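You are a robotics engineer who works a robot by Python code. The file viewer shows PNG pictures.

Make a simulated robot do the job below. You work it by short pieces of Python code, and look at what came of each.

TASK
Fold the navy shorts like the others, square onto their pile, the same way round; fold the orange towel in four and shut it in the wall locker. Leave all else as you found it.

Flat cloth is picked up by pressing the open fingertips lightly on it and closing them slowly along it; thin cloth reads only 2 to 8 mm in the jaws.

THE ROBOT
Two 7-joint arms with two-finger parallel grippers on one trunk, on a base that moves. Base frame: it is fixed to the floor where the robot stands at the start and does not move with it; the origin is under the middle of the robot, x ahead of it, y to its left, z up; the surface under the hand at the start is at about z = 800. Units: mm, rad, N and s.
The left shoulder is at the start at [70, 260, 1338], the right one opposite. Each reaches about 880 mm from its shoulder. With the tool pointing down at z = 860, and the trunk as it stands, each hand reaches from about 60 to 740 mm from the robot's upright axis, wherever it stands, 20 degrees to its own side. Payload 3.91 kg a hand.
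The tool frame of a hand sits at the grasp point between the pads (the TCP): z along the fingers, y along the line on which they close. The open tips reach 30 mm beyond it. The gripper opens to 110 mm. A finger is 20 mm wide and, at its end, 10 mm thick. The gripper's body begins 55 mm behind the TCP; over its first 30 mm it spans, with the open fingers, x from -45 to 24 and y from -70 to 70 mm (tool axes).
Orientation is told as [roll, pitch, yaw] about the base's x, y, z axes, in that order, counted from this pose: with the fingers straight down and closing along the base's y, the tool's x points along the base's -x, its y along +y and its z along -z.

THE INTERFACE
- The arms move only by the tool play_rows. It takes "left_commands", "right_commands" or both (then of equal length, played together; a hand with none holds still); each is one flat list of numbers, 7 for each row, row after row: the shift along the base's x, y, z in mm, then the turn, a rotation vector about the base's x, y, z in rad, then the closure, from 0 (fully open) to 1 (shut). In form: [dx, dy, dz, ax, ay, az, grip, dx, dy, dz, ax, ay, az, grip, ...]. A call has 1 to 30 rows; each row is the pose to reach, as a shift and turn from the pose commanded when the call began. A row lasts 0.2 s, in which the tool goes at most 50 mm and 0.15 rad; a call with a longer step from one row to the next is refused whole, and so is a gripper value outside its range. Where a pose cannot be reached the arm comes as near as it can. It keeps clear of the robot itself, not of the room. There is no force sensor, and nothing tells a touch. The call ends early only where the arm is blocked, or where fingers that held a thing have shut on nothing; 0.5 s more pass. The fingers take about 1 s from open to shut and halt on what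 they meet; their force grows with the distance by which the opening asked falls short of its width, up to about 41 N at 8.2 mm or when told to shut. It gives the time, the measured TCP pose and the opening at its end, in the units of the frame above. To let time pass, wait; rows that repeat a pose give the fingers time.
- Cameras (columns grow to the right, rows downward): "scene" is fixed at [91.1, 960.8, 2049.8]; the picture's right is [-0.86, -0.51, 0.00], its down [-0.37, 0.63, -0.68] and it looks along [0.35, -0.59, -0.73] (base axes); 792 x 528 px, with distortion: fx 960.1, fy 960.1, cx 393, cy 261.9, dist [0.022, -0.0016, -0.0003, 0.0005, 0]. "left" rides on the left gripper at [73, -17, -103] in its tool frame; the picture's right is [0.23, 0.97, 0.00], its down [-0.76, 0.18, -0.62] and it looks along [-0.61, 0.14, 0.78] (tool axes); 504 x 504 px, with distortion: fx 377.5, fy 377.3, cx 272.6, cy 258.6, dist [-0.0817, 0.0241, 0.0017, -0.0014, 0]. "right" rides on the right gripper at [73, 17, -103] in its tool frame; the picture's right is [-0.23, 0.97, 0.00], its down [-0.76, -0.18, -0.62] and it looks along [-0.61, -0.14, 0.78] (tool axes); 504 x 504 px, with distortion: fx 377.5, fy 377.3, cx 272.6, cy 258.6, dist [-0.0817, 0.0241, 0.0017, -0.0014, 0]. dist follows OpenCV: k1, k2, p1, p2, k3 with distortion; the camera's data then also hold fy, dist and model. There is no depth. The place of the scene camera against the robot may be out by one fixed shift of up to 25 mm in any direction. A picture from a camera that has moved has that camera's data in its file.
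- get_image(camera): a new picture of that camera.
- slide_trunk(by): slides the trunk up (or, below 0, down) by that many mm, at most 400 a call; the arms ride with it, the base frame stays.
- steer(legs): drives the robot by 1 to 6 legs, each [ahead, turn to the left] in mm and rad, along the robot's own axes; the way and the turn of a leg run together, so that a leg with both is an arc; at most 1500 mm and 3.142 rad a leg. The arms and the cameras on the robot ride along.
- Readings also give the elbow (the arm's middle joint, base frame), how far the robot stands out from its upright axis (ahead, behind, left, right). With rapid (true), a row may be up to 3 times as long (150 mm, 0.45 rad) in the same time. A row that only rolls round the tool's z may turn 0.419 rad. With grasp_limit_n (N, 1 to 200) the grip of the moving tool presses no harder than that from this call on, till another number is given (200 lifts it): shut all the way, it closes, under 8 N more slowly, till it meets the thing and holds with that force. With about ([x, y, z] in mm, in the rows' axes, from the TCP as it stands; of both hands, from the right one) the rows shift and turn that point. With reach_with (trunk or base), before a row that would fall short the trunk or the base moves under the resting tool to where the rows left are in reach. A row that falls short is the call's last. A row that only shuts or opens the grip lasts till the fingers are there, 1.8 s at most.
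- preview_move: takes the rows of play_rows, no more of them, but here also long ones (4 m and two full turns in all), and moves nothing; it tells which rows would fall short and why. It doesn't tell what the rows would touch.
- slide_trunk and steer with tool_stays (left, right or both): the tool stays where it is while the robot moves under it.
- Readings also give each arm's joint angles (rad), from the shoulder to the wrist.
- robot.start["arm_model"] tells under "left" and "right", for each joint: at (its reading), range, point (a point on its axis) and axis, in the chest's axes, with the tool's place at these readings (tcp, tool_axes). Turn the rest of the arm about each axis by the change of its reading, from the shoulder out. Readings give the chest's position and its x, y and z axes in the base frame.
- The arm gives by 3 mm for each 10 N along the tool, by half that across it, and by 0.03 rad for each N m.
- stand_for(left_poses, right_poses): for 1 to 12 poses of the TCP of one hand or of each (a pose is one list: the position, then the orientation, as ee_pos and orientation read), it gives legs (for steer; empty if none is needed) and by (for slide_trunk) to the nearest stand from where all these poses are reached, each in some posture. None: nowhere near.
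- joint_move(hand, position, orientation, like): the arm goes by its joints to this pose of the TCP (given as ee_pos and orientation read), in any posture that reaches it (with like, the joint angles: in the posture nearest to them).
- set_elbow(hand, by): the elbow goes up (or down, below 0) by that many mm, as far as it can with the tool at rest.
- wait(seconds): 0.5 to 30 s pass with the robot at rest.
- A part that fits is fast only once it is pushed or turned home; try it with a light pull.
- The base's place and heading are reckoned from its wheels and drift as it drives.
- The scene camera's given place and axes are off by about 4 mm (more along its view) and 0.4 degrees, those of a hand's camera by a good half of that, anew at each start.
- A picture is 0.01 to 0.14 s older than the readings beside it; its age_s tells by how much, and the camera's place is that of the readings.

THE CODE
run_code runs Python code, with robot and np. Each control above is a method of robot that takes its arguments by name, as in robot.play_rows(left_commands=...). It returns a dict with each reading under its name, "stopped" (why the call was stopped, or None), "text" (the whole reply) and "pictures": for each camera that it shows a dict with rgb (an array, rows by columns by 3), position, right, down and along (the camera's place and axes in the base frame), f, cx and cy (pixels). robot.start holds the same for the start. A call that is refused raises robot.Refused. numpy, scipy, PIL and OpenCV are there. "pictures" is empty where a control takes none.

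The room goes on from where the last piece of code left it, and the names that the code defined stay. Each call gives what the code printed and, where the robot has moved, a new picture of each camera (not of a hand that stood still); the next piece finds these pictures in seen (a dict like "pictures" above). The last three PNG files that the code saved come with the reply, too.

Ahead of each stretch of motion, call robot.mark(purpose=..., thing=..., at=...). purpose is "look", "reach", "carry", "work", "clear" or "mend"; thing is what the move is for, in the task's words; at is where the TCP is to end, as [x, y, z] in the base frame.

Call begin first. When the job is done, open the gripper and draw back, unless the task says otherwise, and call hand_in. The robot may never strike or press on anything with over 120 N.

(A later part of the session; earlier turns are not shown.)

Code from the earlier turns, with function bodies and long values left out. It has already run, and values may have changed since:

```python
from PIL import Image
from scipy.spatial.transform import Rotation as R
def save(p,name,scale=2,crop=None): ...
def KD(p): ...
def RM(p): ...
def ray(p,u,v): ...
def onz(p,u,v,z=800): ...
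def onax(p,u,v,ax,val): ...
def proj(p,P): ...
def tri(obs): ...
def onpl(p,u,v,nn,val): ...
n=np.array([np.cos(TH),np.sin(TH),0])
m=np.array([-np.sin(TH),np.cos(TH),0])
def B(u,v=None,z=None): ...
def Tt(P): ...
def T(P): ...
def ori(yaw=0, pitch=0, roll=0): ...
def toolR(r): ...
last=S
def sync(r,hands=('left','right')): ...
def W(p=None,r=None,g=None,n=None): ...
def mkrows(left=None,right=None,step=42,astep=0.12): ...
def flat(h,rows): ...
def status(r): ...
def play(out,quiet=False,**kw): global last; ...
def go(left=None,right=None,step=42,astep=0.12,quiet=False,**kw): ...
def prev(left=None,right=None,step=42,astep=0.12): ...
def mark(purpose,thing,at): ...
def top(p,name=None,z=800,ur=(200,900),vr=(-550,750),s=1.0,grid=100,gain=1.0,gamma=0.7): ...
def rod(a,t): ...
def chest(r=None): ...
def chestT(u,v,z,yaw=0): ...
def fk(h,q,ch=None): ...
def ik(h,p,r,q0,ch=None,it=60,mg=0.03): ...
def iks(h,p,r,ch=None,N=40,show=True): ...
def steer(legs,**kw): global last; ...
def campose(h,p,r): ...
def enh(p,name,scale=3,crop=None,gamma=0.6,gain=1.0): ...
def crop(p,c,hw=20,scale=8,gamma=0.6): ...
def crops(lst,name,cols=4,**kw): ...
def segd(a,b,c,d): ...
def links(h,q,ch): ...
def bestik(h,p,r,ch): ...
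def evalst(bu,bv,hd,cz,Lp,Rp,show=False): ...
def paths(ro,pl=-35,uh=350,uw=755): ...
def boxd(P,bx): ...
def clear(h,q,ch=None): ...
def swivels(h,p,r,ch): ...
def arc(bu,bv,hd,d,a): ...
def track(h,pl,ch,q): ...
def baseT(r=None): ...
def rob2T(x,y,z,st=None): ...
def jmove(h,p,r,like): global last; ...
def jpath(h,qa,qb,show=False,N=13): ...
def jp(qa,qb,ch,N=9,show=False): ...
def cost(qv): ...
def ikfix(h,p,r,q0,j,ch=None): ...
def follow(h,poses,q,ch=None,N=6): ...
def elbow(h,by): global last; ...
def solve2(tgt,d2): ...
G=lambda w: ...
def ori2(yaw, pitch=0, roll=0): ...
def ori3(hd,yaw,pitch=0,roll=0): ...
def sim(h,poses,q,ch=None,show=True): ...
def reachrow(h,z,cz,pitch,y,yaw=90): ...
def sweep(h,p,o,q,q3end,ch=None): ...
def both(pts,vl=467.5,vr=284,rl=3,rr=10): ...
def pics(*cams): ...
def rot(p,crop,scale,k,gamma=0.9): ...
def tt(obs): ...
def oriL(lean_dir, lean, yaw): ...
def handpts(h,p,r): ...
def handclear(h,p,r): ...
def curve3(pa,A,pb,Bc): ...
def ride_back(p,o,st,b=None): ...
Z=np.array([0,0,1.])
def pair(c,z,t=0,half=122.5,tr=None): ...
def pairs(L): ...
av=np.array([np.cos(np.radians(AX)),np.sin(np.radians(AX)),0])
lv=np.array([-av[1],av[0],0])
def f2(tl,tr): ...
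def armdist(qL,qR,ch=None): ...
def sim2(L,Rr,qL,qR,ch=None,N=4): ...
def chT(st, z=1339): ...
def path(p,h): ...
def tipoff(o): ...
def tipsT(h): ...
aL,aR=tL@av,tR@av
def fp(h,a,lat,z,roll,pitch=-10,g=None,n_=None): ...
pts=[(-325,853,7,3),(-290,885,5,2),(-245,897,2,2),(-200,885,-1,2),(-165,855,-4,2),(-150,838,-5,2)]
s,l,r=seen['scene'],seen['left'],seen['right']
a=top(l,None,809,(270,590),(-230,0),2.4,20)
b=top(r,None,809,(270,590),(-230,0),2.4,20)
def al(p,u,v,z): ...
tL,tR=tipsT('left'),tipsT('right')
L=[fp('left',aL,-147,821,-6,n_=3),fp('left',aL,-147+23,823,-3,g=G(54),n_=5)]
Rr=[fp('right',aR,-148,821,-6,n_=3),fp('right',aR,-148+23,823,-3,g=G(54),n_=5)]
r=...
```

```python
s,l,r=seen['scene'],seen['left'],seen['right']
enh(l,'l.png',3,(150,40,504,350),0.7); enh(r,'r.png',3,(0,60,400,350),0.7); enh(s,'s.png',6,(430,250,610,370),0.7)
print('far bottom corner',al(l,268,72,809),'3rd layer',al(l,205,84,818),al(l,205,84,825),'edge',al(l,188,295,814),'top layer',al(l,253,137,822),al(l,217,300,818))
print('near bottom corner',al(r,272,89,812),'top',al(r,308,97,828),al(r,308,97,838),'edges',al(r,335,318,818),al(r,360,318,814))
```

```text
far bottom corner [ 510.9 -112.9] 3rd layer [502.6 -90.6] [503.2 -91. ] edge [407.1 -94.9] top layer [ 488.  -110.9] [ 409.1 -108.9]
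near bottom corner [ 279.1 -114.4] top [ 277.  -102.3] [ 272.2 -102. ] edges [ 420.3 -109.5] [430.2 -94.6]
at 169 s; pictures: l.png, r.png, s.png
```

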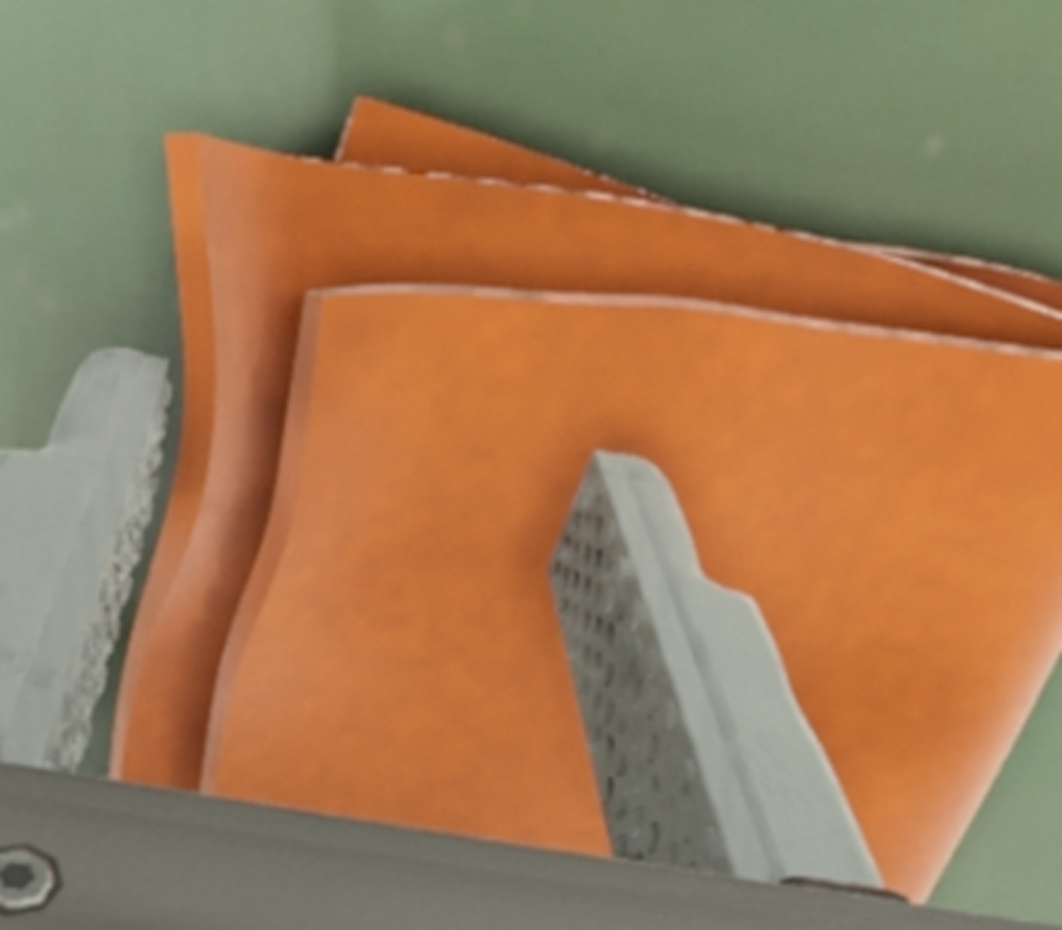

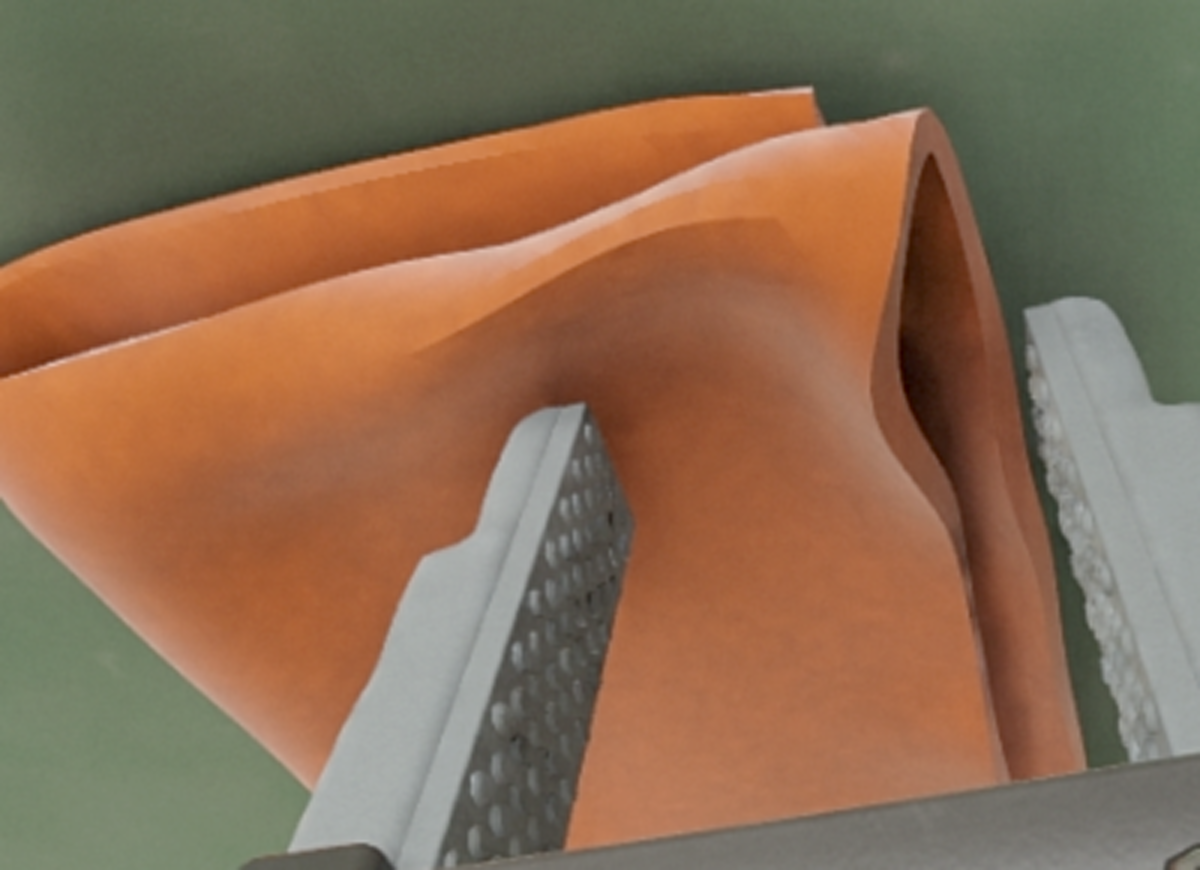

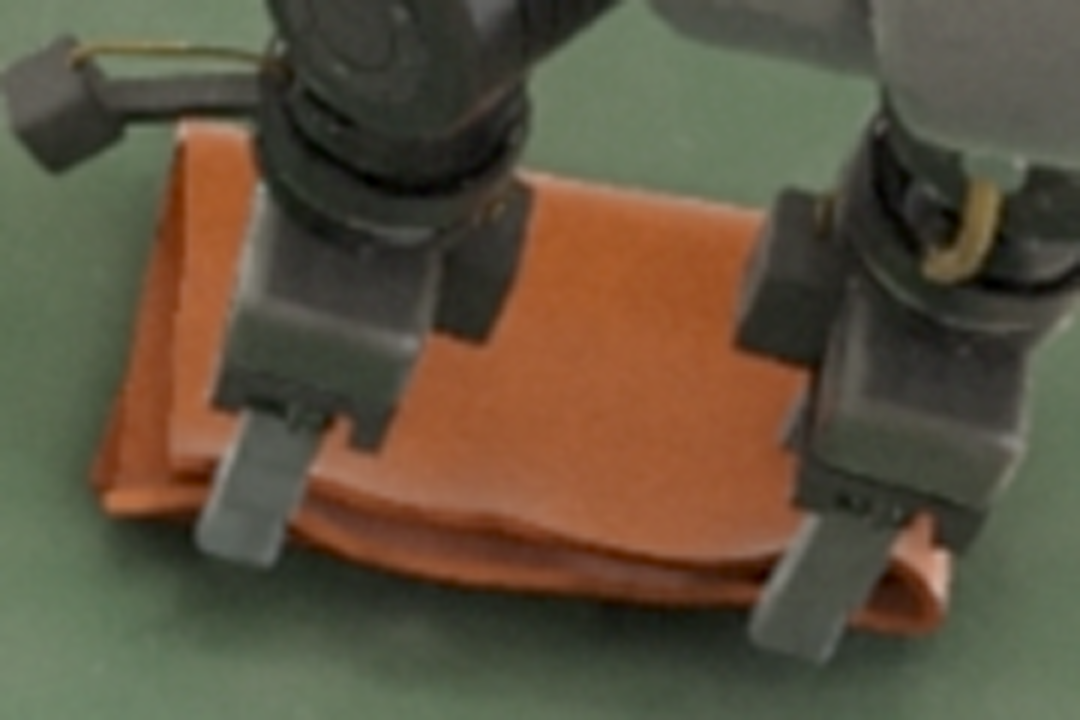

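```python
b0=baseT(); print(b0)
qL=np.array(last['left_joint angles']); qR=np.array(last['right_joint angles'])
P,Rm,pts,axs=fk('left',qL); print([np.round(T(p)).tolist() for p in pts],T(P)); print([round(np.linalg.norm(pts[i+1]-pts[i])) for i in range(6)],np.linalg.norm(P-pts[6]))
print(last['text'][-900:])
for hd in (15,30):
    ch=chT((b0[0],b0[1],hd))
    for yaw in (90,-90):
        for p,pit in (((652,430,1205),-52),((720,430,1290),-72)):
            print('hd',hd,'yaw',yaw,p,pit)
            S=iks('left',B(p),ori3(0,yaw,pit),ch,N=25,show=False)
            for q in S: print('    ',np.round(q,2),np.round(T(fk('left',q,ch)[2][3])),clear('left',q,ch))
```

```text
(np.float64(5.750854911531391), np.float64(-15.291424648688404), np.float64(-31.340791393656033))
[[165.0, 112.0, 1340.0], [202.0, 174.0, 1340.0], [312.0, 165.0, 1314.0], [563.0, 122.0, 1235.0], [470.0, -53.0, 1111.0], [441.0, -38.0, 1040.0], [451.0, -40.0, 986.0]] [474.9 -43.2 853.5]
[72, 113, 267, 234, 78, 55] 135.000523312709
time: 168.5
left_ee_pos: [476.3, 25.6, 853.4]
left_orientation: [0.058, 0.173, -2.829]
left_width: 54.4
left_joint angles: [1.314, 0.454, -2.11, 1.918, -1.065, -0.606, 0.564]
left_elbow: [540.0, 201.0, 1235.0]
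right_ee_pos: [334.9, -20.2, 853.1]
right_orientation: [-0.058, -0.175, 0.311]
right_width: 54.0
right_joint angles: [1.154, -0.387, -2.03, 1.527, -1.257, -0.555, 2.81]
right_elbow: [320.0, -241.9, 1190.0]
left joints allow a turn about the tool's z of: [3.665, -2.443]
right joints allow a turn about the tool's z of: [0.175, -0.175]
trunk travel left (down, up): [-850.0, 90.0]
robot x, y, heading: [7.9, -14.3, -0.402]
stands out: [480.0, 280.0, 480.0, 330.0]
chest position: [9.7, -11.6, 1339.7]
chest axes: [[0.9216, -0.3881, -0.0002], [0.3881, 0.9216, -0.0001], [0.0002, 0.0, 1.0]]
hd 15 yaw 90 (652, 430, 1205) -52
     [ 2.13  0.51 -2.54  1.61 -0.26 -0.22 -2.3 ] [ 256.  498. 1496.] (0, 197)
     [ 1.98  0.64 -2.2   1.6  -0.49 -0.27 -2.47] [ 245.  532. 1450.] (0, 164)
     [ 1.8   0.71 -1.85  1.58 -0.68 -0.33 -2.62] [ 241.  550. 1401.] (0, 146)
     [ 1.3   0.66 -0.93  1.51 -1.11 -0.6  -2.97] [ 252.  540. 1274.] (0, 155)
     [ 1.04  0.36 -0.18  1.43 -1.44 -0.98  2.97] [ 288.  464. 1186.] (0, 169)
     [ 1.02 -0.16  0.14  1.44  1.41 -1.6  -0.12] [ 349.  288. 1171.] (0, 220)
     [ 0.89 -0.19  0.27  1.6   0.39 -1.61  0.74] [ 324.  274. 1127.] (0, 220)
     [ 0.89 -0.21  0.44  1.61 -0.21 -1.61  1.18] [ 324.  269. 1126.] (0, 220)
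     [ 0.92 -0.22  0.55  1.58 -0.62 -1.61  1.49] [ 329.  273. 1134.] (0, 220)
     [-1.11  2.54  0.83  1.6  -0.42 -0.25 -2.42] [ 248.  523. 1466.] (0, 172)
     [ 2.03 -0.35  2.27  1.55  0.92 -0.46 -1.42] [ 361.  237. 1482.] (0, 220)
hd 15 yaw 90 (720, 430, 1290) -72
     [ 2.01  0.57 -2.28  1.45 -0.13 -0.36 -2.53] [ 262.  512. 1461.] (0, 180)
     [ 1.27  0.59 -0.84  1.4  -0.68 -0.61  2.94] [ 269.  522. 1261.] (0, 170)
     [ 1.09  0.41 -0.38  1.38 -0.79 -0.78  2.62] [ 288.  474. 1203.] (0, 183)
     [ 1.01  0.18  0.01  1.38 -0.82 -0.96  2.25] [ 312.  408. 1167.] (0, 190)
     [ 1.   -0.16  0.46  1.42 -0.54 -1.2   1.51] [ 343.  296. 1161.] (0, 220)
     [ 1.04 -0.28  0.57  1.45 -0.28 -1.25  1.14] [ 352.  256. 1175.] (0, 220)
     [ 1.09 -0.36  0.65  1.45 -0.03 -1.26  0.81] [ 360.  229. 1193.] (0, 220)
     [ 2.07 -0.32  2.36  1.4   0.72 -0.66 -1.29] [ 356.  247. 1494.] (0, 220)
hd 15 yaw -90 (652, 430, 1205) -52
     [ 2.13  0.51 -2.54  1.61 -0.26 -0.22  0.84] [ 256.  498. 1496.] (0, 198)
     [ 1.97  0.65 -2.17  1.6  -0.5  -0.27  0.66] [ 245.  534. 1447.] (0, 162)
     [ 1.78  0.72 -1.81  1.58 -0.7  -0.34  0.51] [ 241.  551. 1396.] (0, 145)
     [ 1.26  0.63 -0.83  1.5  -1.15 -0.64  0.13] [ 255.  534. 1261.] (0, 160)
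     [ 0.96 -0.16  0.14  1.51  1.11 -1.61 -2.97] [ 338.  286. 1151.] (0, 220)
     [ 1.04 -0.17  0.17  1.43  1.44 -1.58  2.97] [ 351.  284. 1175.] (0, 220)
     [ 0.89 -0.19  0.25  1.59  0.51 -1.61 -2.49] [ 326.  276. 1129.] (0, 220)
     [ 1.01 -0.16  0.67  1.46 -1.34 -1.6  -1.04] [ 341.  302. 1159.] (0, 193)
     [-1.11  2.54  0.83  1.6  -0.42 -0.25  0.72] [ 248.  523. 1466.] (0, 172)
     [ 2.02 -0.36  2.24  1.54  0.93 -0.47  1.74] [ 362.  235. 1478.] (0, 220)
hd 15 yaw -90 (720, 430, 1290) -72
     [ 1.55  0.68 -1.4   1.43 -0.49 -0.47  0.12] [ 257.  544. 1339.] (0, 150)
     [ 1.3   0.61 -0.91  1.41 -0.65 -0.59 -0.15] [ 267.  526. 1272.] (0, 166)
     [ 1.04 -0.29  0.58  1.45 -0.25 -1.25 -2.04] [ 353.  253. 1177.] (0, 220)
     [ 2.12 -0.24  2.52  1.41  0.66 -0.59  1.72] [ 347.  271. 1513.] (0, 220)
hd 30 yaw 90 (652, 430, 1205) -52
     [ 1.78  0.27 -1.9   1.23 -0.57 -0.14 -2.66] [ 220.  495. 1406.] (0, 204)
     [ 1.56  0.3  -1.41  1.18 -0.82 -0.32 -2.97] [ 220.  504. 1340.] (0, 196)
     [ 1.24  0.15 -0.61  1.1  -1.06 -0.77  2.79] [ 236.  463. 1240.] (0, 185)
     [ 1.06 -0.1  -0.03  1.13 -0.96 -1.19  2.21] [ 257.  386. 1183.] (0, 193)
     [ 0.97 -0.36  0.21  1.27 -0.1  -1.4   1.16] [ 274.  291. 1164.] (0, 220)
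hd 30 yaw 90 (720, 430, 1290) -72
     [ 1.97  0.04 -2.54  1.05  0.07 -0.15 -2.21] [ 251.  426. 1464.] (0, 220)
     [ 1.65  0.23 -1.62  1.03 -0.36 -0.24 -2.97] [ 237.  482. 1368.] (0, 214)
     [ 1.4   0.17 -0.97  0.99 -0.56 -0.43  2.79] [ 245.  468. 1292.] (0, 201)
     [ 1.22  0.01 -0.43  0.98 -0.6  -0.67  2.28] [ 260.  423. 1236.] (0, 200)
     [ 1.13 -0.17 -0.03  1.01 -0.5  -0.86  1.81] [ 277.  366. 1210.] (0, 217)
     [ 1.12 -0.34  0.25  1.04 -0.32 -0.97  1.37] [ 290.  314. 1209.] (0, 220)
hd 30 yaw -90 (652, 430, 1205) -52
     [ 2.    0.12 -2.47  1.27 -0.19 -0.02  0.88] [ 232.  448. 1474.] (0, 220)
     [ 1.63  0.3  -1.56  1.19 -0.75 -0.26  0.27] [ 219.  504. 1361.] (0, 195)
     [ 1.32  0.21 -0.84  1.12 -1.02 -0.62 -0.2 ] [ 230.  481. 1266.] (0, 191)
     [ 1.14  0.03 -0.29  1.1  -1.06 -0.99 -0.62] [ 247.  427. 1207.] (0, 183)
     [ 1.05 -0.12  0.01  1.14 -0.93 -1.21 -0.99] [ 258.  378. 1180.] (0, 196)
     [ 0.99 -0.26  0.17  1.22 -0.6  -1.35 -1.45] [ 266.  330. 1164.] (0, 220)
     [ 0.97 -0.35  0.21  1.27 -0.17 -1.4  -1.9 ] [ 272.  296. 1162.] (0, 220)
hd 30 yaw -90 (720, 430, 1290) -72
     [ 1.97  0.04 -2.54  1.05  0.07 -0.15  0.93] [ 251.  426. 1464.] (0, 220)
     [ 1.79  0.19 -1.96  1.05 -0.22 -0.17  0.44] [ 238.  471. 1409.] (0, 219)
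     [ 1.51  0.21 -1.27  1.01 -0.48 -0.33 -0.11] [ 240.  480. 1326.] (0, 207)
     [ 1.31  0.11 -0.71  0.98 -0.6  -0.54 -0.59] [ 252.  450. 1263.] (0, 198)
     [ 1.12 -0.24  0.1   1.02 -0.43 -0.92 -1.52] [ 283.  343. 1207.] (0, 220)
at 169 s; pictures: none, as the robot has not moved
```

```python
def pinchpose(a,lat,z,w,rho,pitch=0):
    # inner finger's inner lower corner at (a,lat,z); left hand, camera on the far side
    o=ori3(9.5,-180,pitch,rho); Rm=toolR(o); best=None
    for sy in (-1,1):
        d=Rm@np.array([0,sy*w/2,30.]); d=np.array([d@n,d@m,d[2]])
        if best is None or d@lv>best@lv: best=d
    return a*av+lat*lv+z*Z-best,o
qL=np.array(last['left_joint angles']); qR=np.array(last['right_joint angles'])
for pit in (0,-8):
    print('pitch',pit)
    seq=[pinchpose(394,-187,875,60,10,pit),pinchpose(394,-187,815,60,13,pit),pinchpose(394,-187,815,18,26,pit)]
    seq+=[(seq[-1][0]+[0,30,130],ori3(9.5,-180,pit,10))]
    q=sim('left',seq,qL)
    seq2=[(rob2T(470,150,1130),ori3(-25,-130,-30)),(rob2T(520,200,1300),ori3(-25,-90,-65))]
    q=sim('left',seq2,q)
    for hd in (-15,0,10,20): 
        ch=chT((b0[0],b0[1],hd)); print(hd,clear('left',q,ch),np.round(T(fk('left',q,ch)[0])),np.round(T(fk('left',q,ch)[2][3])))
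print('right park'); sim('right',[(Tt(last['right_ee_pos'])+[0,0,45],ori3(9.5,0,-10)),(rob2T(380,-180,960),ori3(-15,0,-10))],qR)
```

```text
pitch 0
   l [ 425. -154.  899.] [ 1.39  0.1  -1.98  1.61 -1.29 -0.09  0.66] 0 elbow [ 525.   -9. 1261.] (235, 524)
   l [ 425. -155.  837.] [ 1.29  0.03 -2.06  1.39 -1.23 -0.08  0.54] 0 elbow [ 502.  -26. 1219.] (255, 524)
   l [ 423. -140.  838.] [ 1.26 -0.1  -2.13  1.16 -1.39  0.12  0.45] 0 elbow [ 469.  -63. 1212.] (288, 524)
   l [ 423. -110.  968.] [ 1.5   0.23 -1.89  1.92 -1.4  -0.05  0.82] 0 elbow [ 552.   30. 1303.] (199, 524)
   l [ 485. -132. 1130.] [ 1.94  0.24 -1.93  2.34 -1.44 -0.36  1.51] 0 elbow [ 536.   43. 1464.] (192, 524)
   l [ 554. -115. 1300.] [ 2.42  0.13 -2.23  2.48 -1.44 -0.64  2.47] 7 elbow [ 441.   59. 1612.] (248, 524)
-15 (202, 490) [ 567.   35. 1300.] [ 406.  173. 1611.]
0 (67, 430) [ 535.  178. 1300.] [ 343.  270. 1611.]
10 (69, 388) [ 493.  267. 1300.] [ 289.  324. 1611.]
20 (125, 317) [ 436.  348. 1300.] [ 225.  368. 1611.]
pitch -8
   l [ 422. -154.  899.] [ 1.39  0.03 -2.01  1.64 -1.37 -0.19  0.8 ] 0 elbow [ 511.  -31. 1259.] (255, 524)
   l [ 422. -155.  837.] [ 1.28 -0.03 -2.08  1.41 -1.3  -0.19  0.67] 0 elbow [ 488.  -44. 1217.] (272, 524)
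   l [ 420. -141.  838.] [ 1.25 -0.15 -2.14  1.18 -1.44  0.02  0.58] 0 elbow [ 457.  -75. 1208.] (299, 524)
   l [ 420. -111.  968.] [ 1.53  0.14 -1.96  1.96 -1.44 -0.12  0.98] 0 elbow [ 538.   -2. 1312.] (225, 524)
   l [ 485. -132. 1130.] [ 1.94  0.24 -1.93  2.34 -1.44 -0.36  1.51] 0 elbow [ 536.   43. 1464.] (192, 524)
   l [ 554. -115. 1300.] [ 2.42  0.13 -2.23  2.48 -1.44 -0.64  2.47] 7 elbow [ 441.   59. 1612.] (248, 524)
-15 (202, 490) [ 567.   35. 1300.] [ 406.  173. 1611.]
0 (67, 430) [ 535.  178. 1300.] [ 343.  270. 1611.]
10 (69, 388) [ 493.  267. 1300.] [ 289.  324. 1611.]
20 (125, 317) [ 436.  348. 1300.] [ 225.  368. 1611.]
right park
   r [328. -68. 898.] [ 1.21 -0.34 -1.91  1.66 -1.33 -0.52  2.87] 0 elbow [ 288. -306. 1209.] (400, 757)
   r [ 237. -367.  960.] [ 1.3   0.55 -1.73  2.27 -1.44 -0.53  2.97] 24 elbow [ 122. -587. 1246.] (702, 1009)
at 169 s; pictures: none, as the robot has not moved
```

```python
pk=rob2T(440,-150,925); print(pk)
q=sim('right',[(Tt(last['right_ee_pos'])+[0,0,45],ori3(9.5,0,-10)),(pk,ori3(-15,0,-10))],qR)
ph,oh=pinchpose(394,-187,872,60,11,-5)
pl=Tt(last['left_ee_pos']); pr=Tt(last['right_ee_pos'])
L=[W(pl+[0,0,38],ori3(9.5,-180,-10,-1),None,2),W(ph,oh,G(60),8)]
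Rr=[W(pr+[0,0,38],ori3(9.5,0,-10,-1),None,2),W(pk,ori3(-15,0,-10),None,8)]
rows=mkrows(L,Rr)
print([round(np.linalg.norm(a[0]-b[0])) for a,b in zip(rows['left'],rows['right'])])
_=sim2([(Tt(a[0]),a[1]) for a in rows['left']],[(Tt(a[0]),a[1]) for a in rows['right']],qL,qR,N=1)
r=prev(L,Rr)
```

```text
(np.float64(303.53080666118353), np.float64(-372.2607515326307), 925)
   r [328. -68. 898.] [ 1.21 -0.34 -1.91  1.66 -1.33 -0.52  2.87] 0 elbow [ 288. -306. 1209.] (400, 757)
   r [ 304. -372.  925.] [ 1.35  0.44 -1.86  1.99 -1.24 -0.5   2.8 ] 0 elbow [ 160. -564. 1254.] (670, 1009)
[149, 149, 149, 149, 150, 151, 153, 156, 160, 167, 175, 185, 198, 213, 230, 250]
L [475. -44. 877.] [ 1.37  0.44 -2.1   1.97 -1.14 -0.56  0.64] 0 [ 567.  115. 1253.] (125, 524)
R [329. -69. 876.] [ 1.18 -0.36 -1.96  1.59 -1.31 -0.55  2.84] 0 [ 284. -295. 1198.] d 137
L [475. -43. 891.] [ 1.4   0.43 -2.09  2.   -1.18 -0.53  0.69] 0 [ 568.  110. 1264.] (128, 524)
R [328. -68. 891.] [ 1.2  -0.35 -1.93  1.64 -1.33 -0.53  2.86] 0 [ 287. -301. 1206.] d 137
L [474. -44. 892.] [ 1.4   0.43 -2.09  1.99 -1.19 -0.5   0.7 ] 0 [ 568.  106. 1265.] (131, 524)
R [328. -70. 896.] [ 1.21 -0.35 -1.92  1.65 -1.35 -0.53  2.91] 0 [ 288. -301. 1208.] d 139
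L [473. -46. 893.] [ 1.4   0.41 -2.09  1.98 -1.2  -0.48  0.7 ] 0 [ 568.  102. 1266.] (135, 524)
R [327. -75. 901.] [ 1.22 -0.34 -1.91  1.67 -1.37 -0.52  2.95] 0 [ 289. -306. 1211.] d 140
L [472. -49. 893.] [ 1.41  0.4  -2.08  1.97 -1.21 -0.46  0.71] 0 [ 566.   96. 1266.] (140, 524)
R [326. -83. 905.] [ 1.19 -0.31 -1.85  1.69 -1.44 -0.55  2.97] 1 [ 284. -315. 1200.] d 139
L [470. -53. 894.] [ 1.41  0.38 -2.08  1.95 -1.22 -0.43  0.72] 0 [ 565.   90. 1266.] (146, 524)
R [325. -95. 909.] [ 1.19 -0.27 -1.84  1.71 -1.44 -0.55  2.97] 7 [ 281. -329. 1200.] d 136
L [467. -58. 894.] [ 1.41  0.36 -2.08  1.93 -1.23 -0.41  0.73] 0 [ 563.   82. 1266.] (153, 524)
R [ 324. -109.  912.] [ 1.19 -0.23 -1.82  1.73 -1.44 -0.55  2.97] 12 [ 278. -346. 1200.] d 134
L [464. -65. 895.] [ 1.41  0.34 -2.07  1.91 -1.24 -0.38  0.73] 0 [ 561.   73. 1266.] (161, 524)
R [ 322. -127.  915.] [ 1.2  -0.18 -1.81  1.76 -1.44 -0.55  2.97] 17 [ 273. -365. 1200.] d 134
L [460. -72. 895.] [ 1.41  0.31 -2.06  1.89 -1.26 -0.35  0.74] 0 [ 558.   63. 1266.] (170, 524)
R [ 321. -148.  917.] [ 1.2  -0.12 -1.79  1.8  -1.44 -0.55  2.97] 19 [ 267. -386. 1200.] d 135
L [456. -81. 895.] [ 1.41  0.28 -2.06  1.87 -1.27 -0.32  0.75] 0 [ 554.   52. 1266.] (180, 524)
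R [ 319. -171.  920.] [ 1.21 -0.05 -1.78  1.84 -1.44 -0.56  2.97] 20 [ 258. -410. 1201.] d 139
L [452. -90. 895.] [ 1.41  0.25 -2.05  1.83 -1.28 -0.29  0.75] 0 [ 550.   41. 1265.] (191, 524)
R [ 317. -198.  921.] [ 1.22  0.02 -1.77  1.88 -1.44 -0.56  2.97] 19 [ 248. -434. 1204.] d 146
L [ 447. -101.  895.] [ 1.41  0.21 -2.04  1.8  -1.29 -0.26  0.76] 0 [ 545.   28. 1264.] (203, 524)
R [ 315. -227.  923.] [ 1.23  0.09 -1.76  1.92 -1.44 -0.56  2.97] 15 [ 235. -460. 1207.] d 155
L [ 442. -113.  896.] [ 1.4   0.17 -2.04  1.76 -1.3  -0.23  0.76] 0 [ 539.   15. 1263.] (214, 524)
R [ 312. -260.  924.] [ 1.24  0.17 -1.75  1.96 -1.44 -0.56  2.97] 8 [ 220. -484. 1212.] d 165
L [ 436. -126.  896.] [ 1.4   0.13 -2.03  1.72 -1.31 -0.2   0.75] 0 [ 532.    2. 1262.] (226, 524)
R [ 309. -295.  924.] [ 1.25  0.25 -1.75  1.99 -1.43 -0.56  2.97] 0 [ 203. -509. 1218.] d 176
L [ 430. -140.  896.] [ 1.4   0.09 -2.02  1.67 -1.32 -0.17  0.75] 0 [ 523.  -13. 1261.] (238, 524)
R [ 307. -332.  925.] [ 1.26  0.35 -1.73  1.99 -1.4  -0.55  2.88] 0 [ 178. -537. 1223.] d 192
L [ 423. -154.  896.] [ 1.39  0.04 -2.01  1.61 -1.33 -0.13  0.74] 0 [ 514.  -28. 1260.] (251, 524)
R [ 304. -372.  925.] [ 1.26  0.45 -1.72  1.98 -1.35 -0.53  2.77] 0 [ 148. -564. 1228.] d 210
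16 rows; right hand would fall short: row 7, 8, 9, 10, 11, 12, 13 (row 7: joint 5, 7 at its end (1 is at the shoulder); short by 13.0 mm and 0.035 rad; another posture of the arm reaches the last pose; with reach_with the robot looks for a place from which the rows are in reach)
at 169 s; pictures: scene
```

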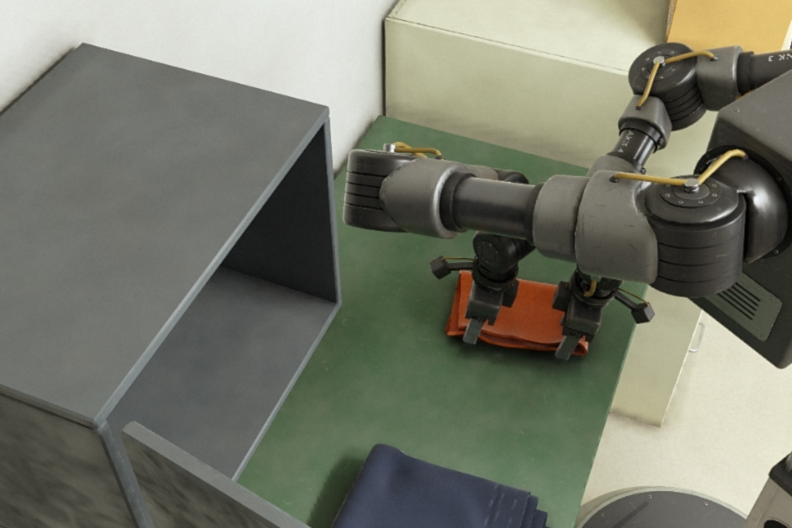

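```python
pk=(305,-365,912)
L=[W(pl+[0,0,38],ori3(9.5,-180,-10,-1),None,2),W(ph,oh,G(60),8)]
Rr=[W(pr+[0,0,38],ori3(9.5,0,-10,-3),None,2),W(pk,ori3(12,0,-8,0),None,8)]
r=prev(L,Rr,step=46)
if 'every row' in r['text']:
    mark('reach','orange towel',ph)
    r=go(L,Rr,step=46)
```

```text
14 rows; every row is in reach
left tcp [ 422.8 -154.   896. ] ypr [-170.3    5.   -10.9] w 60.4 elbow [ 512.   -37.4 1279. ] q [1.45, 0.017, -2.11, 1.63, -1.236, -0.082, 0.78]
right tcp [ 304.4 -364.8  912.7] ypr [12.  -8.1 -0.2] w 54.0 elbow [ 168.5 -562.3 1274. ] q [1.422, 0.415, -2.011, 1.948, -1.037, -0.401, 2.276]
t 172.6 base [7.9, -14.3, -0.402] chest z 1340.0 stopped None
at 173 s; pictures: scene, right, left
```

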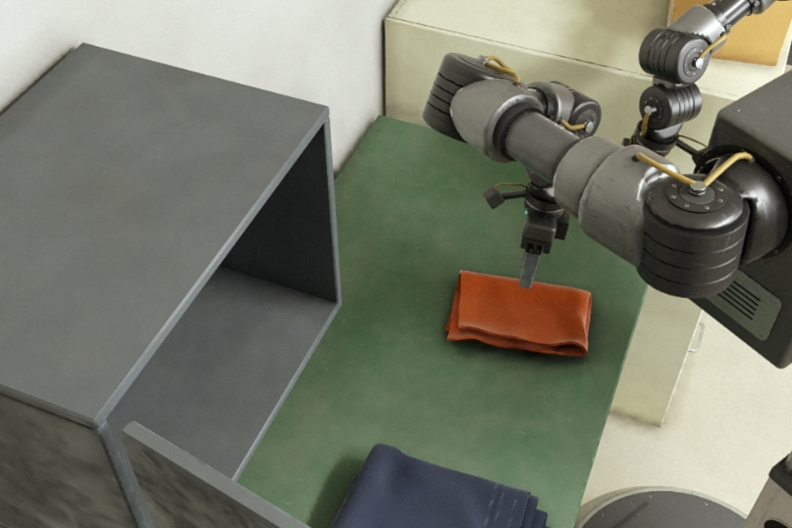

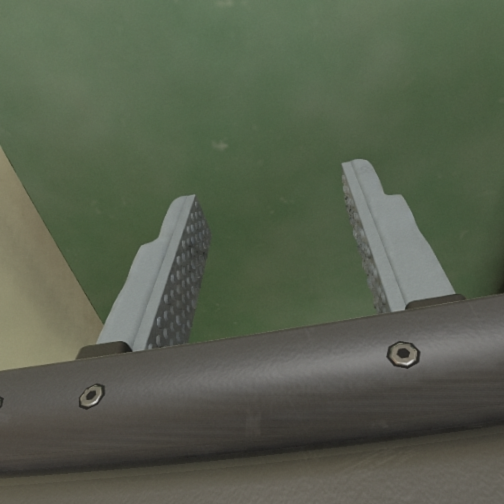

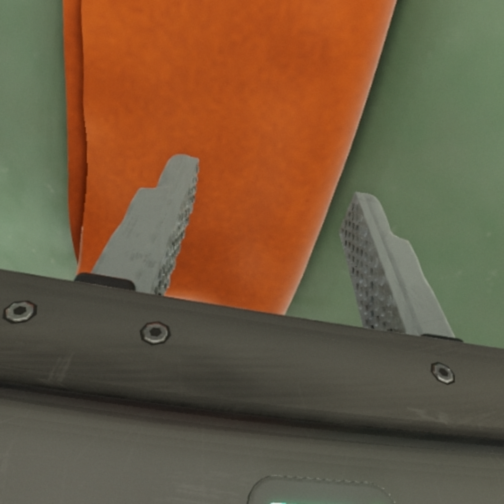

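```python
s,l=seen['scene'],seen['left']
a=top(l,None,815,(270,570),(-240,0),2.4,20); b=top(s,None,815,(270,570),(-240,0),2.4,20)
Image.fromarray(np.hstack([a,b])).save('t.png')
enh(s,'s.png',6,(430,250,610,370),0.7)
for uv in ((396,2),(368,95),(340,172),(316,240),(287,314)): print(uv,al(l,*uv,812),al(l,*uv,818))
print('left edges',al(l,64,10,812),al(l,82,10,818),al(l,72,220,812),al(l,86,200,818), 'cam',al(l,272,258,1000),T(l['position']),Tt(l['position'])@lv)
```

```text
(396, 2) [ 474.5 -241.1] [ 473.9 -240.6]
(368, 95) [ 435.4 -243.2] [ 436.  -242.6]
(340, 172) [ 395.5 -243.1] [ 397.3 -242.5]
(316, 240) [ 352.8 -243.5] [ 355.9 -242.9]
(287, 314) [ 293.3 -242.4] [ 298.3 -241.8]
left edges [434.8 -88.6] [ 437.4 -102.1] [314.7 -90.1] [ 336.3 -104.2] cam [ 450.9 -224.1] [ 485.9 -145.9 1006.8] -224.13913949325737
at 173 s; pictures: t.png, s.png
```

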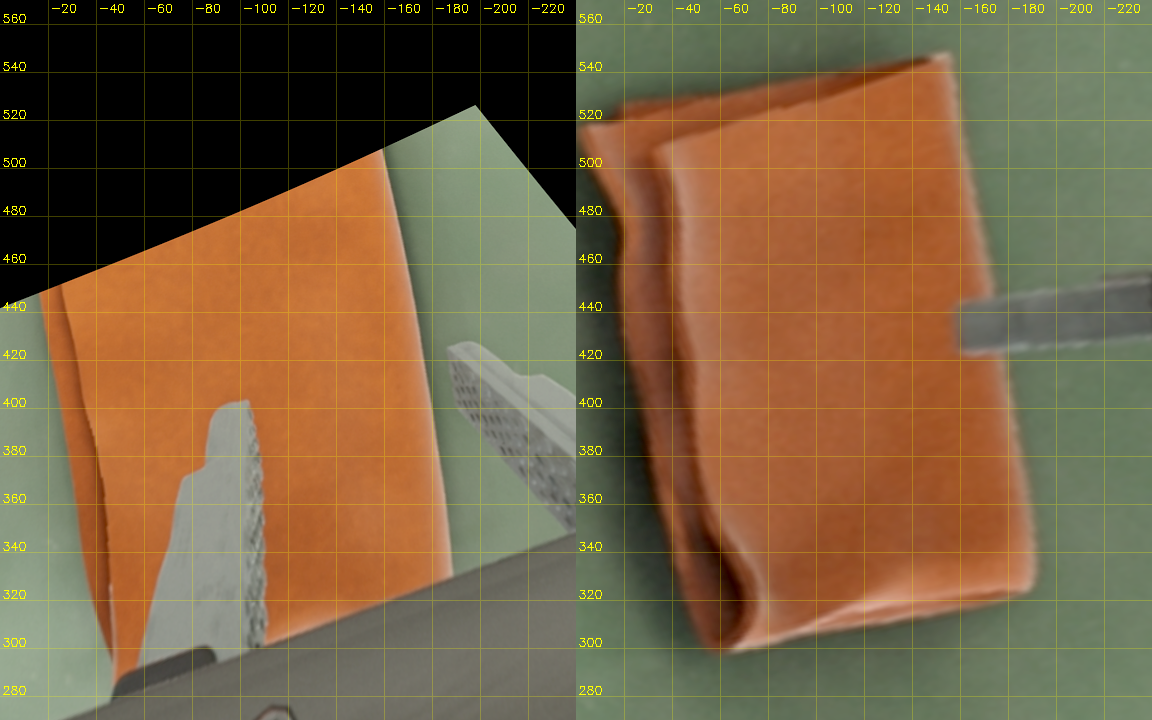

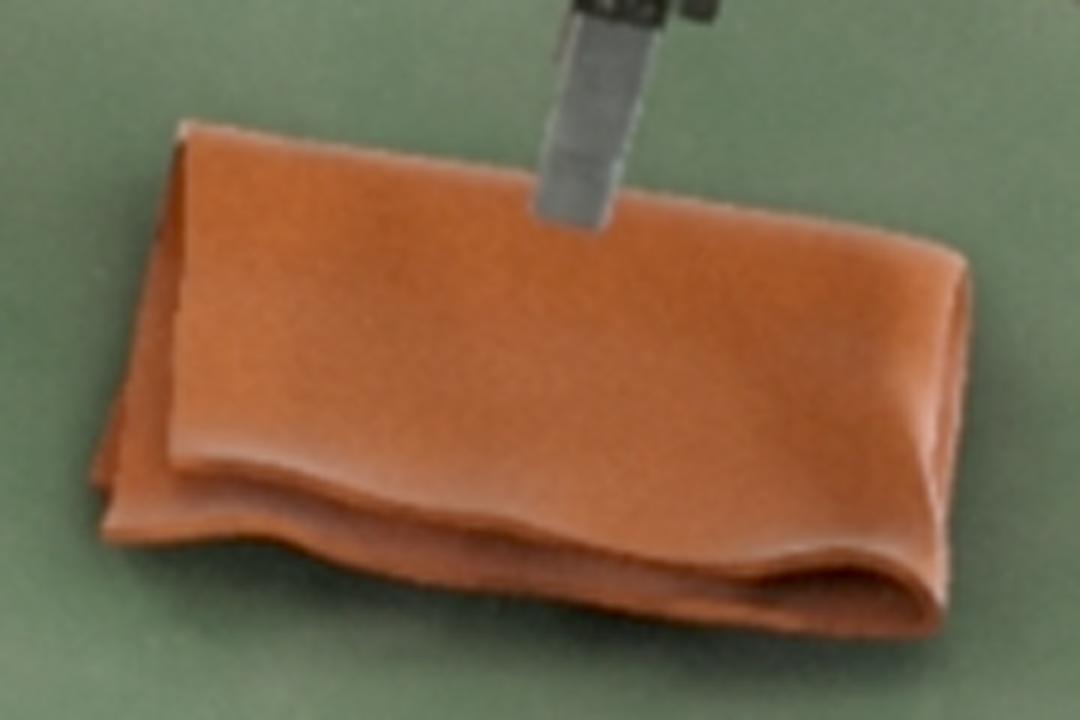

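```python
p1,o1=pinchpose(393,-190,826,60,13,-4); p2,o2=pinchpose(393,-190,814.5,60,13,-4)
mark('reach','orange towel',p2)
r=go([W(p1,o1,None,3),W(p2,o2,None,3)]); print(p2)
```

```text
left tcp [ 422.6 -158.5  838.6] ypr [-170.4    3.9  -13. ] w 60.4 elbow [ 492.3  -47.6 1235. ] q [1.335, -0.035, -2.168, 1.415, -1.182, -0.068, 0.649]
right tcp [ 304.1 -365.1  912.7] ypr [12.  -8.2 -0.2] w 54.0 elbow [ 168.5 -562.3 1274. ] q [1.422, 0.415, -2.011, 1.948, -1.037, -0.401, 2.276]
t 174.0 base [7.9, -14.3, -0.402] chest z 1340.1 stopped None
[ 423.36084243 -158.27559469  836.9278039 ]
at 174 s; pictures: scene, left
```

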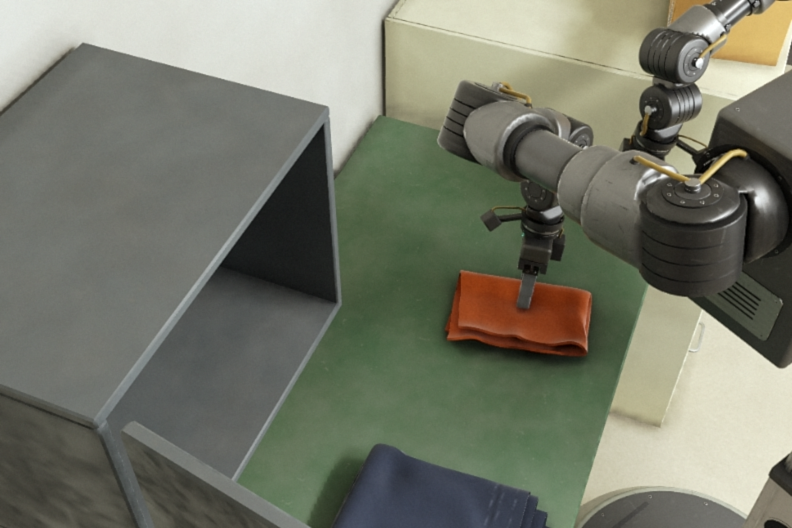

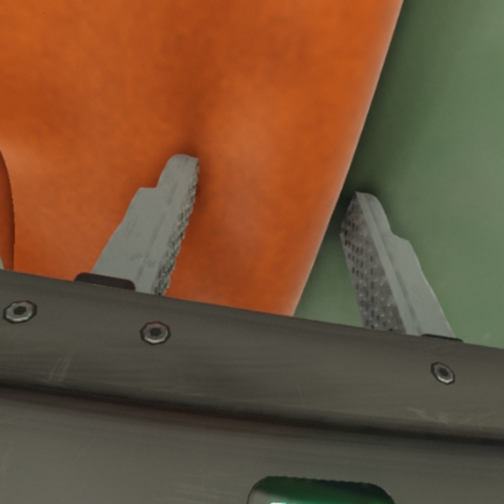

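```python
S=[pinchpose(393,-190,814,w,rho,-4) for w,rho in ((44,16),(28,22),(18,25))]
L=[W(*S[0],G(44),3),W(*S[1],G(28),3),W(*S[2],1.0,3),W(n=2)]
r=prev(L)
if 'every row' in r['text']:
    mark('work','orange towel',S[2][0])
    r=go(L)
```

```text
11 rows; every row is in reach
left tcp [ 419.7 -144.4  839.6] ypr [-170.8    3.7  -25. ] w 9.0 elbow [ 463.9  -75.7 1225. ] q [1.307, -0.141, -2.217, 1.22, -1.319, 0.129, 0.564]
right tcp [ 303.8 -365.2  912.5] ypr [12.  -8.2 -0.1] w 54.0 elbow [ 168.5 -562.3 1274. ] q [1.422, 0.415, -2.011, 1.948, -1.037, -0.401, 2.276]
t 176.3 base [7.9, -14.3, -0.402] chest z 1340.0 stopped None
at 176 s; pictures: scene, left
```

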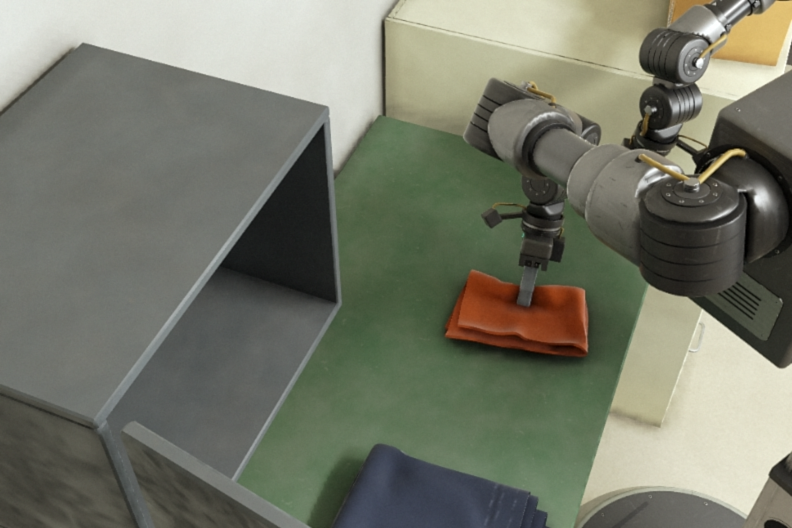

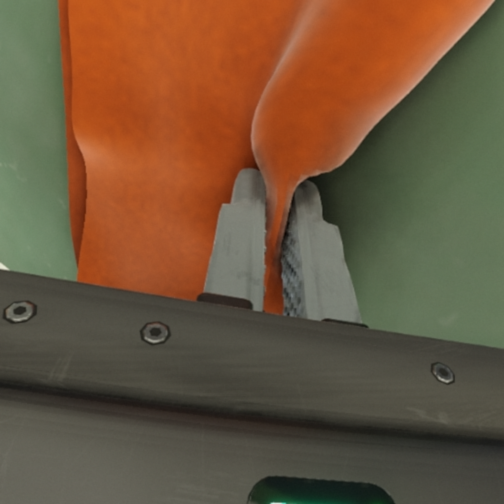

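```python
s,l2=seen['scene'],seen['left']
enh(l2,'l.png',4,(180,60,420,330),0.7); enh(s,'s.png',6,(430,250,610,370),0.7)
print('left edges',al(l2,61,10,812),al(l2,70,10,818),al(l2,69,150,812),al(l2,86,170,818),al(l2,72,220,812),al(l2,82,240,818))
print('fold',al(l2,490,5,812),al(l2,390,110,812),al(l2,340,165,812))
```

```text
left edges [433.8 -85.4] [435.9 -97.3] [371.4 -87.6] [ 368.9 -105.4] [329.6 -87.5] [ 325.5 -101.2]
fold [ 472.4 -243.5] [ 437.6 -228.8] [ 414.3 -219.6]
at 176 s; pictures: l.png, s.png
```

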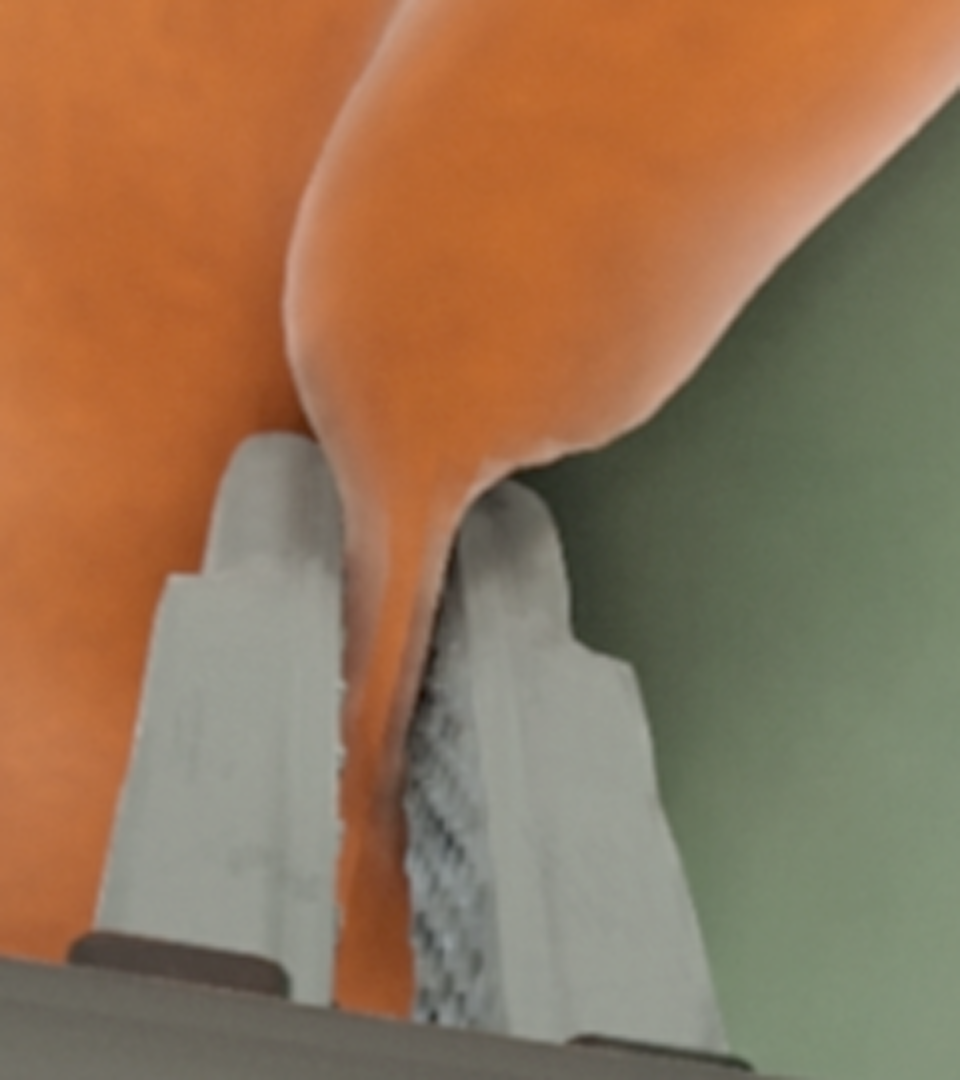

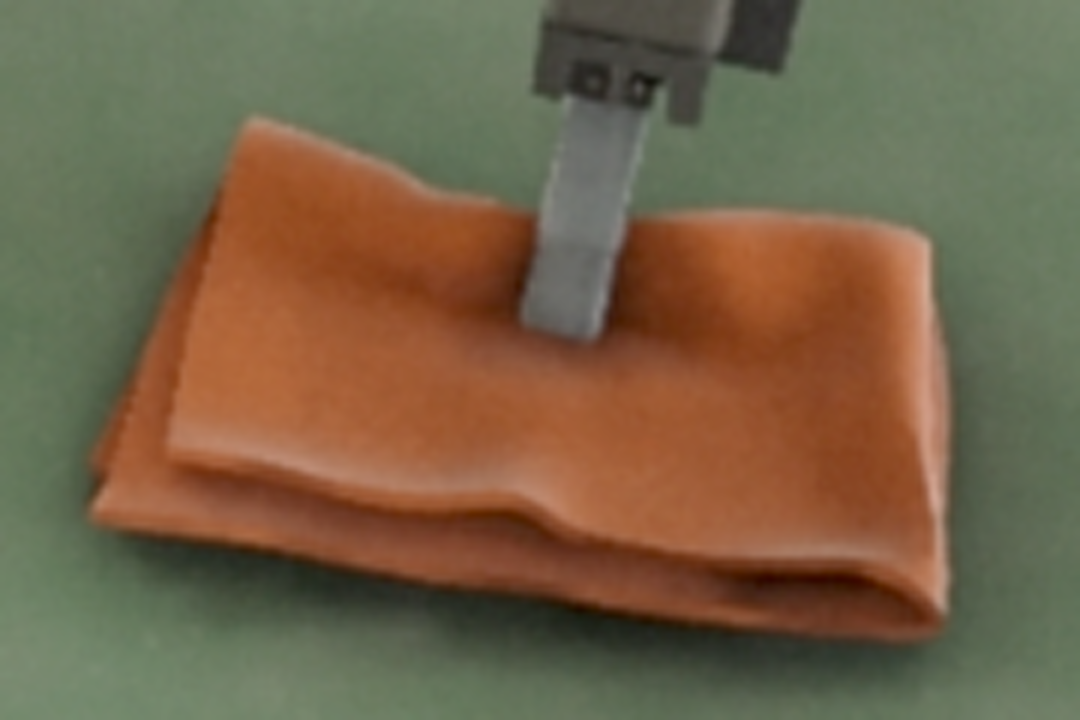

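```python
L=[W((420,-138,875),ori3(9.5,-180,-5,20),None,4),W((425,-120,985),ori3(9.5,-180,-14,8),None,6)]
r=prev(L)
if 'every row' in r['text']:
    mark('carry','orange towel',(425,-120,985))
    r=go(L)
```

```text
10 rows; every row is in reach
left tcp [ 424.2 -119.9  985.7] ypr [-170.5   14.    -8.4] w 8.6 elbow [ 513.4  -41.6 1372. ] q [1.695, 0.007, -2.154, 2.004, -1.274, -0.101, 1.112]
right tcp [ 304.1 -365.2  912.5] ypr [12.  -8.1 -0.2] w 54.0 elbow [ 167.5 -562.1 1274. ] q [1.415, 0.415, -2.009, 1.943, -1.035, -0.405, 2.271]
t 178.9 base [7.9, -14.3, -0.402] chest z 1342.4 stopped None
at 179 s; pictures: scene, left
```

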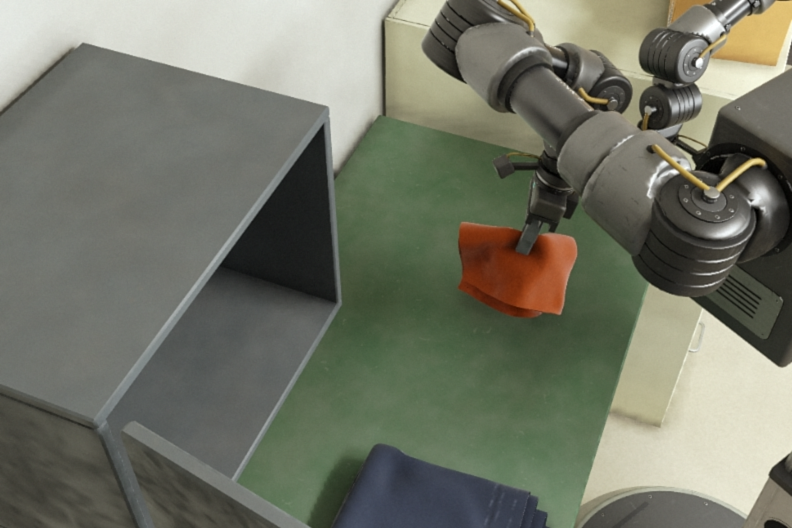

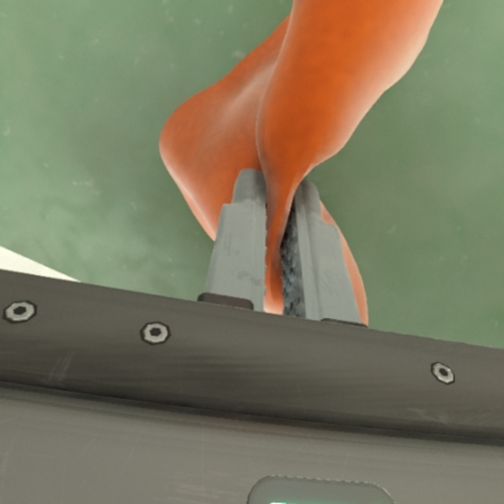

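```python
s=robot.get_image(camera='scene')['pictures']['scene']
enh(s,'s.png',7,(440,190,600,340),0.7)
# plane through the hand, normal lv
def onlat(p,u,v,lat):
    o,d=ray(p,u,v); o=Tt(o); d=np.array([d@n,d@m,d[2]]); t=(lat-o@lv)/(d@lv); X=o+t*d; return np.round([X@av,X@lv,X[2]])
t=tipsT('left'); print(t@av,t@lv,t[2])
for nm,uv in dict(topfar=(460,223),topnear=(576,238),botfar=(459,288),botnear=(560,315),mid=(520,306),low=(525,318)).items():
    print(nm,[onlat(s,*uv,t@lv+d).tolist() for d in (-20,0,20)])
```

```text
405.80491274491123 -183.86839049140406 956.8983364725823
topfar [[516.0, -204.0, 968.0], [513.0, -184.0, 988.0], [511.0, -164.0, 1007.0]]
topnear [[332.0, -204.0, 974.0], [333.0, -184.0, 994.0], [334.0, -164.0, 1014.0]]
botfar [[509.0, -204.0, 812.0], [507.0, -184.0, 835.0], [505.0, -164.0, 857.0]]
botnear [[333.0, -204.0, 786.0], [334.0, -184.0, 809.0], [335.0, -164.0, 832.0]]
mid [[402.0, -204.0, 792.0], [402.0, -184.0, 815.0], [401.0, -164.0, 838.0]]
low [[391.0, -204.0, 763.0], [391.0, -184.0, 786.0], [390.0, -164.0, 810.0]]
at 182 s; pictures: s.png
```

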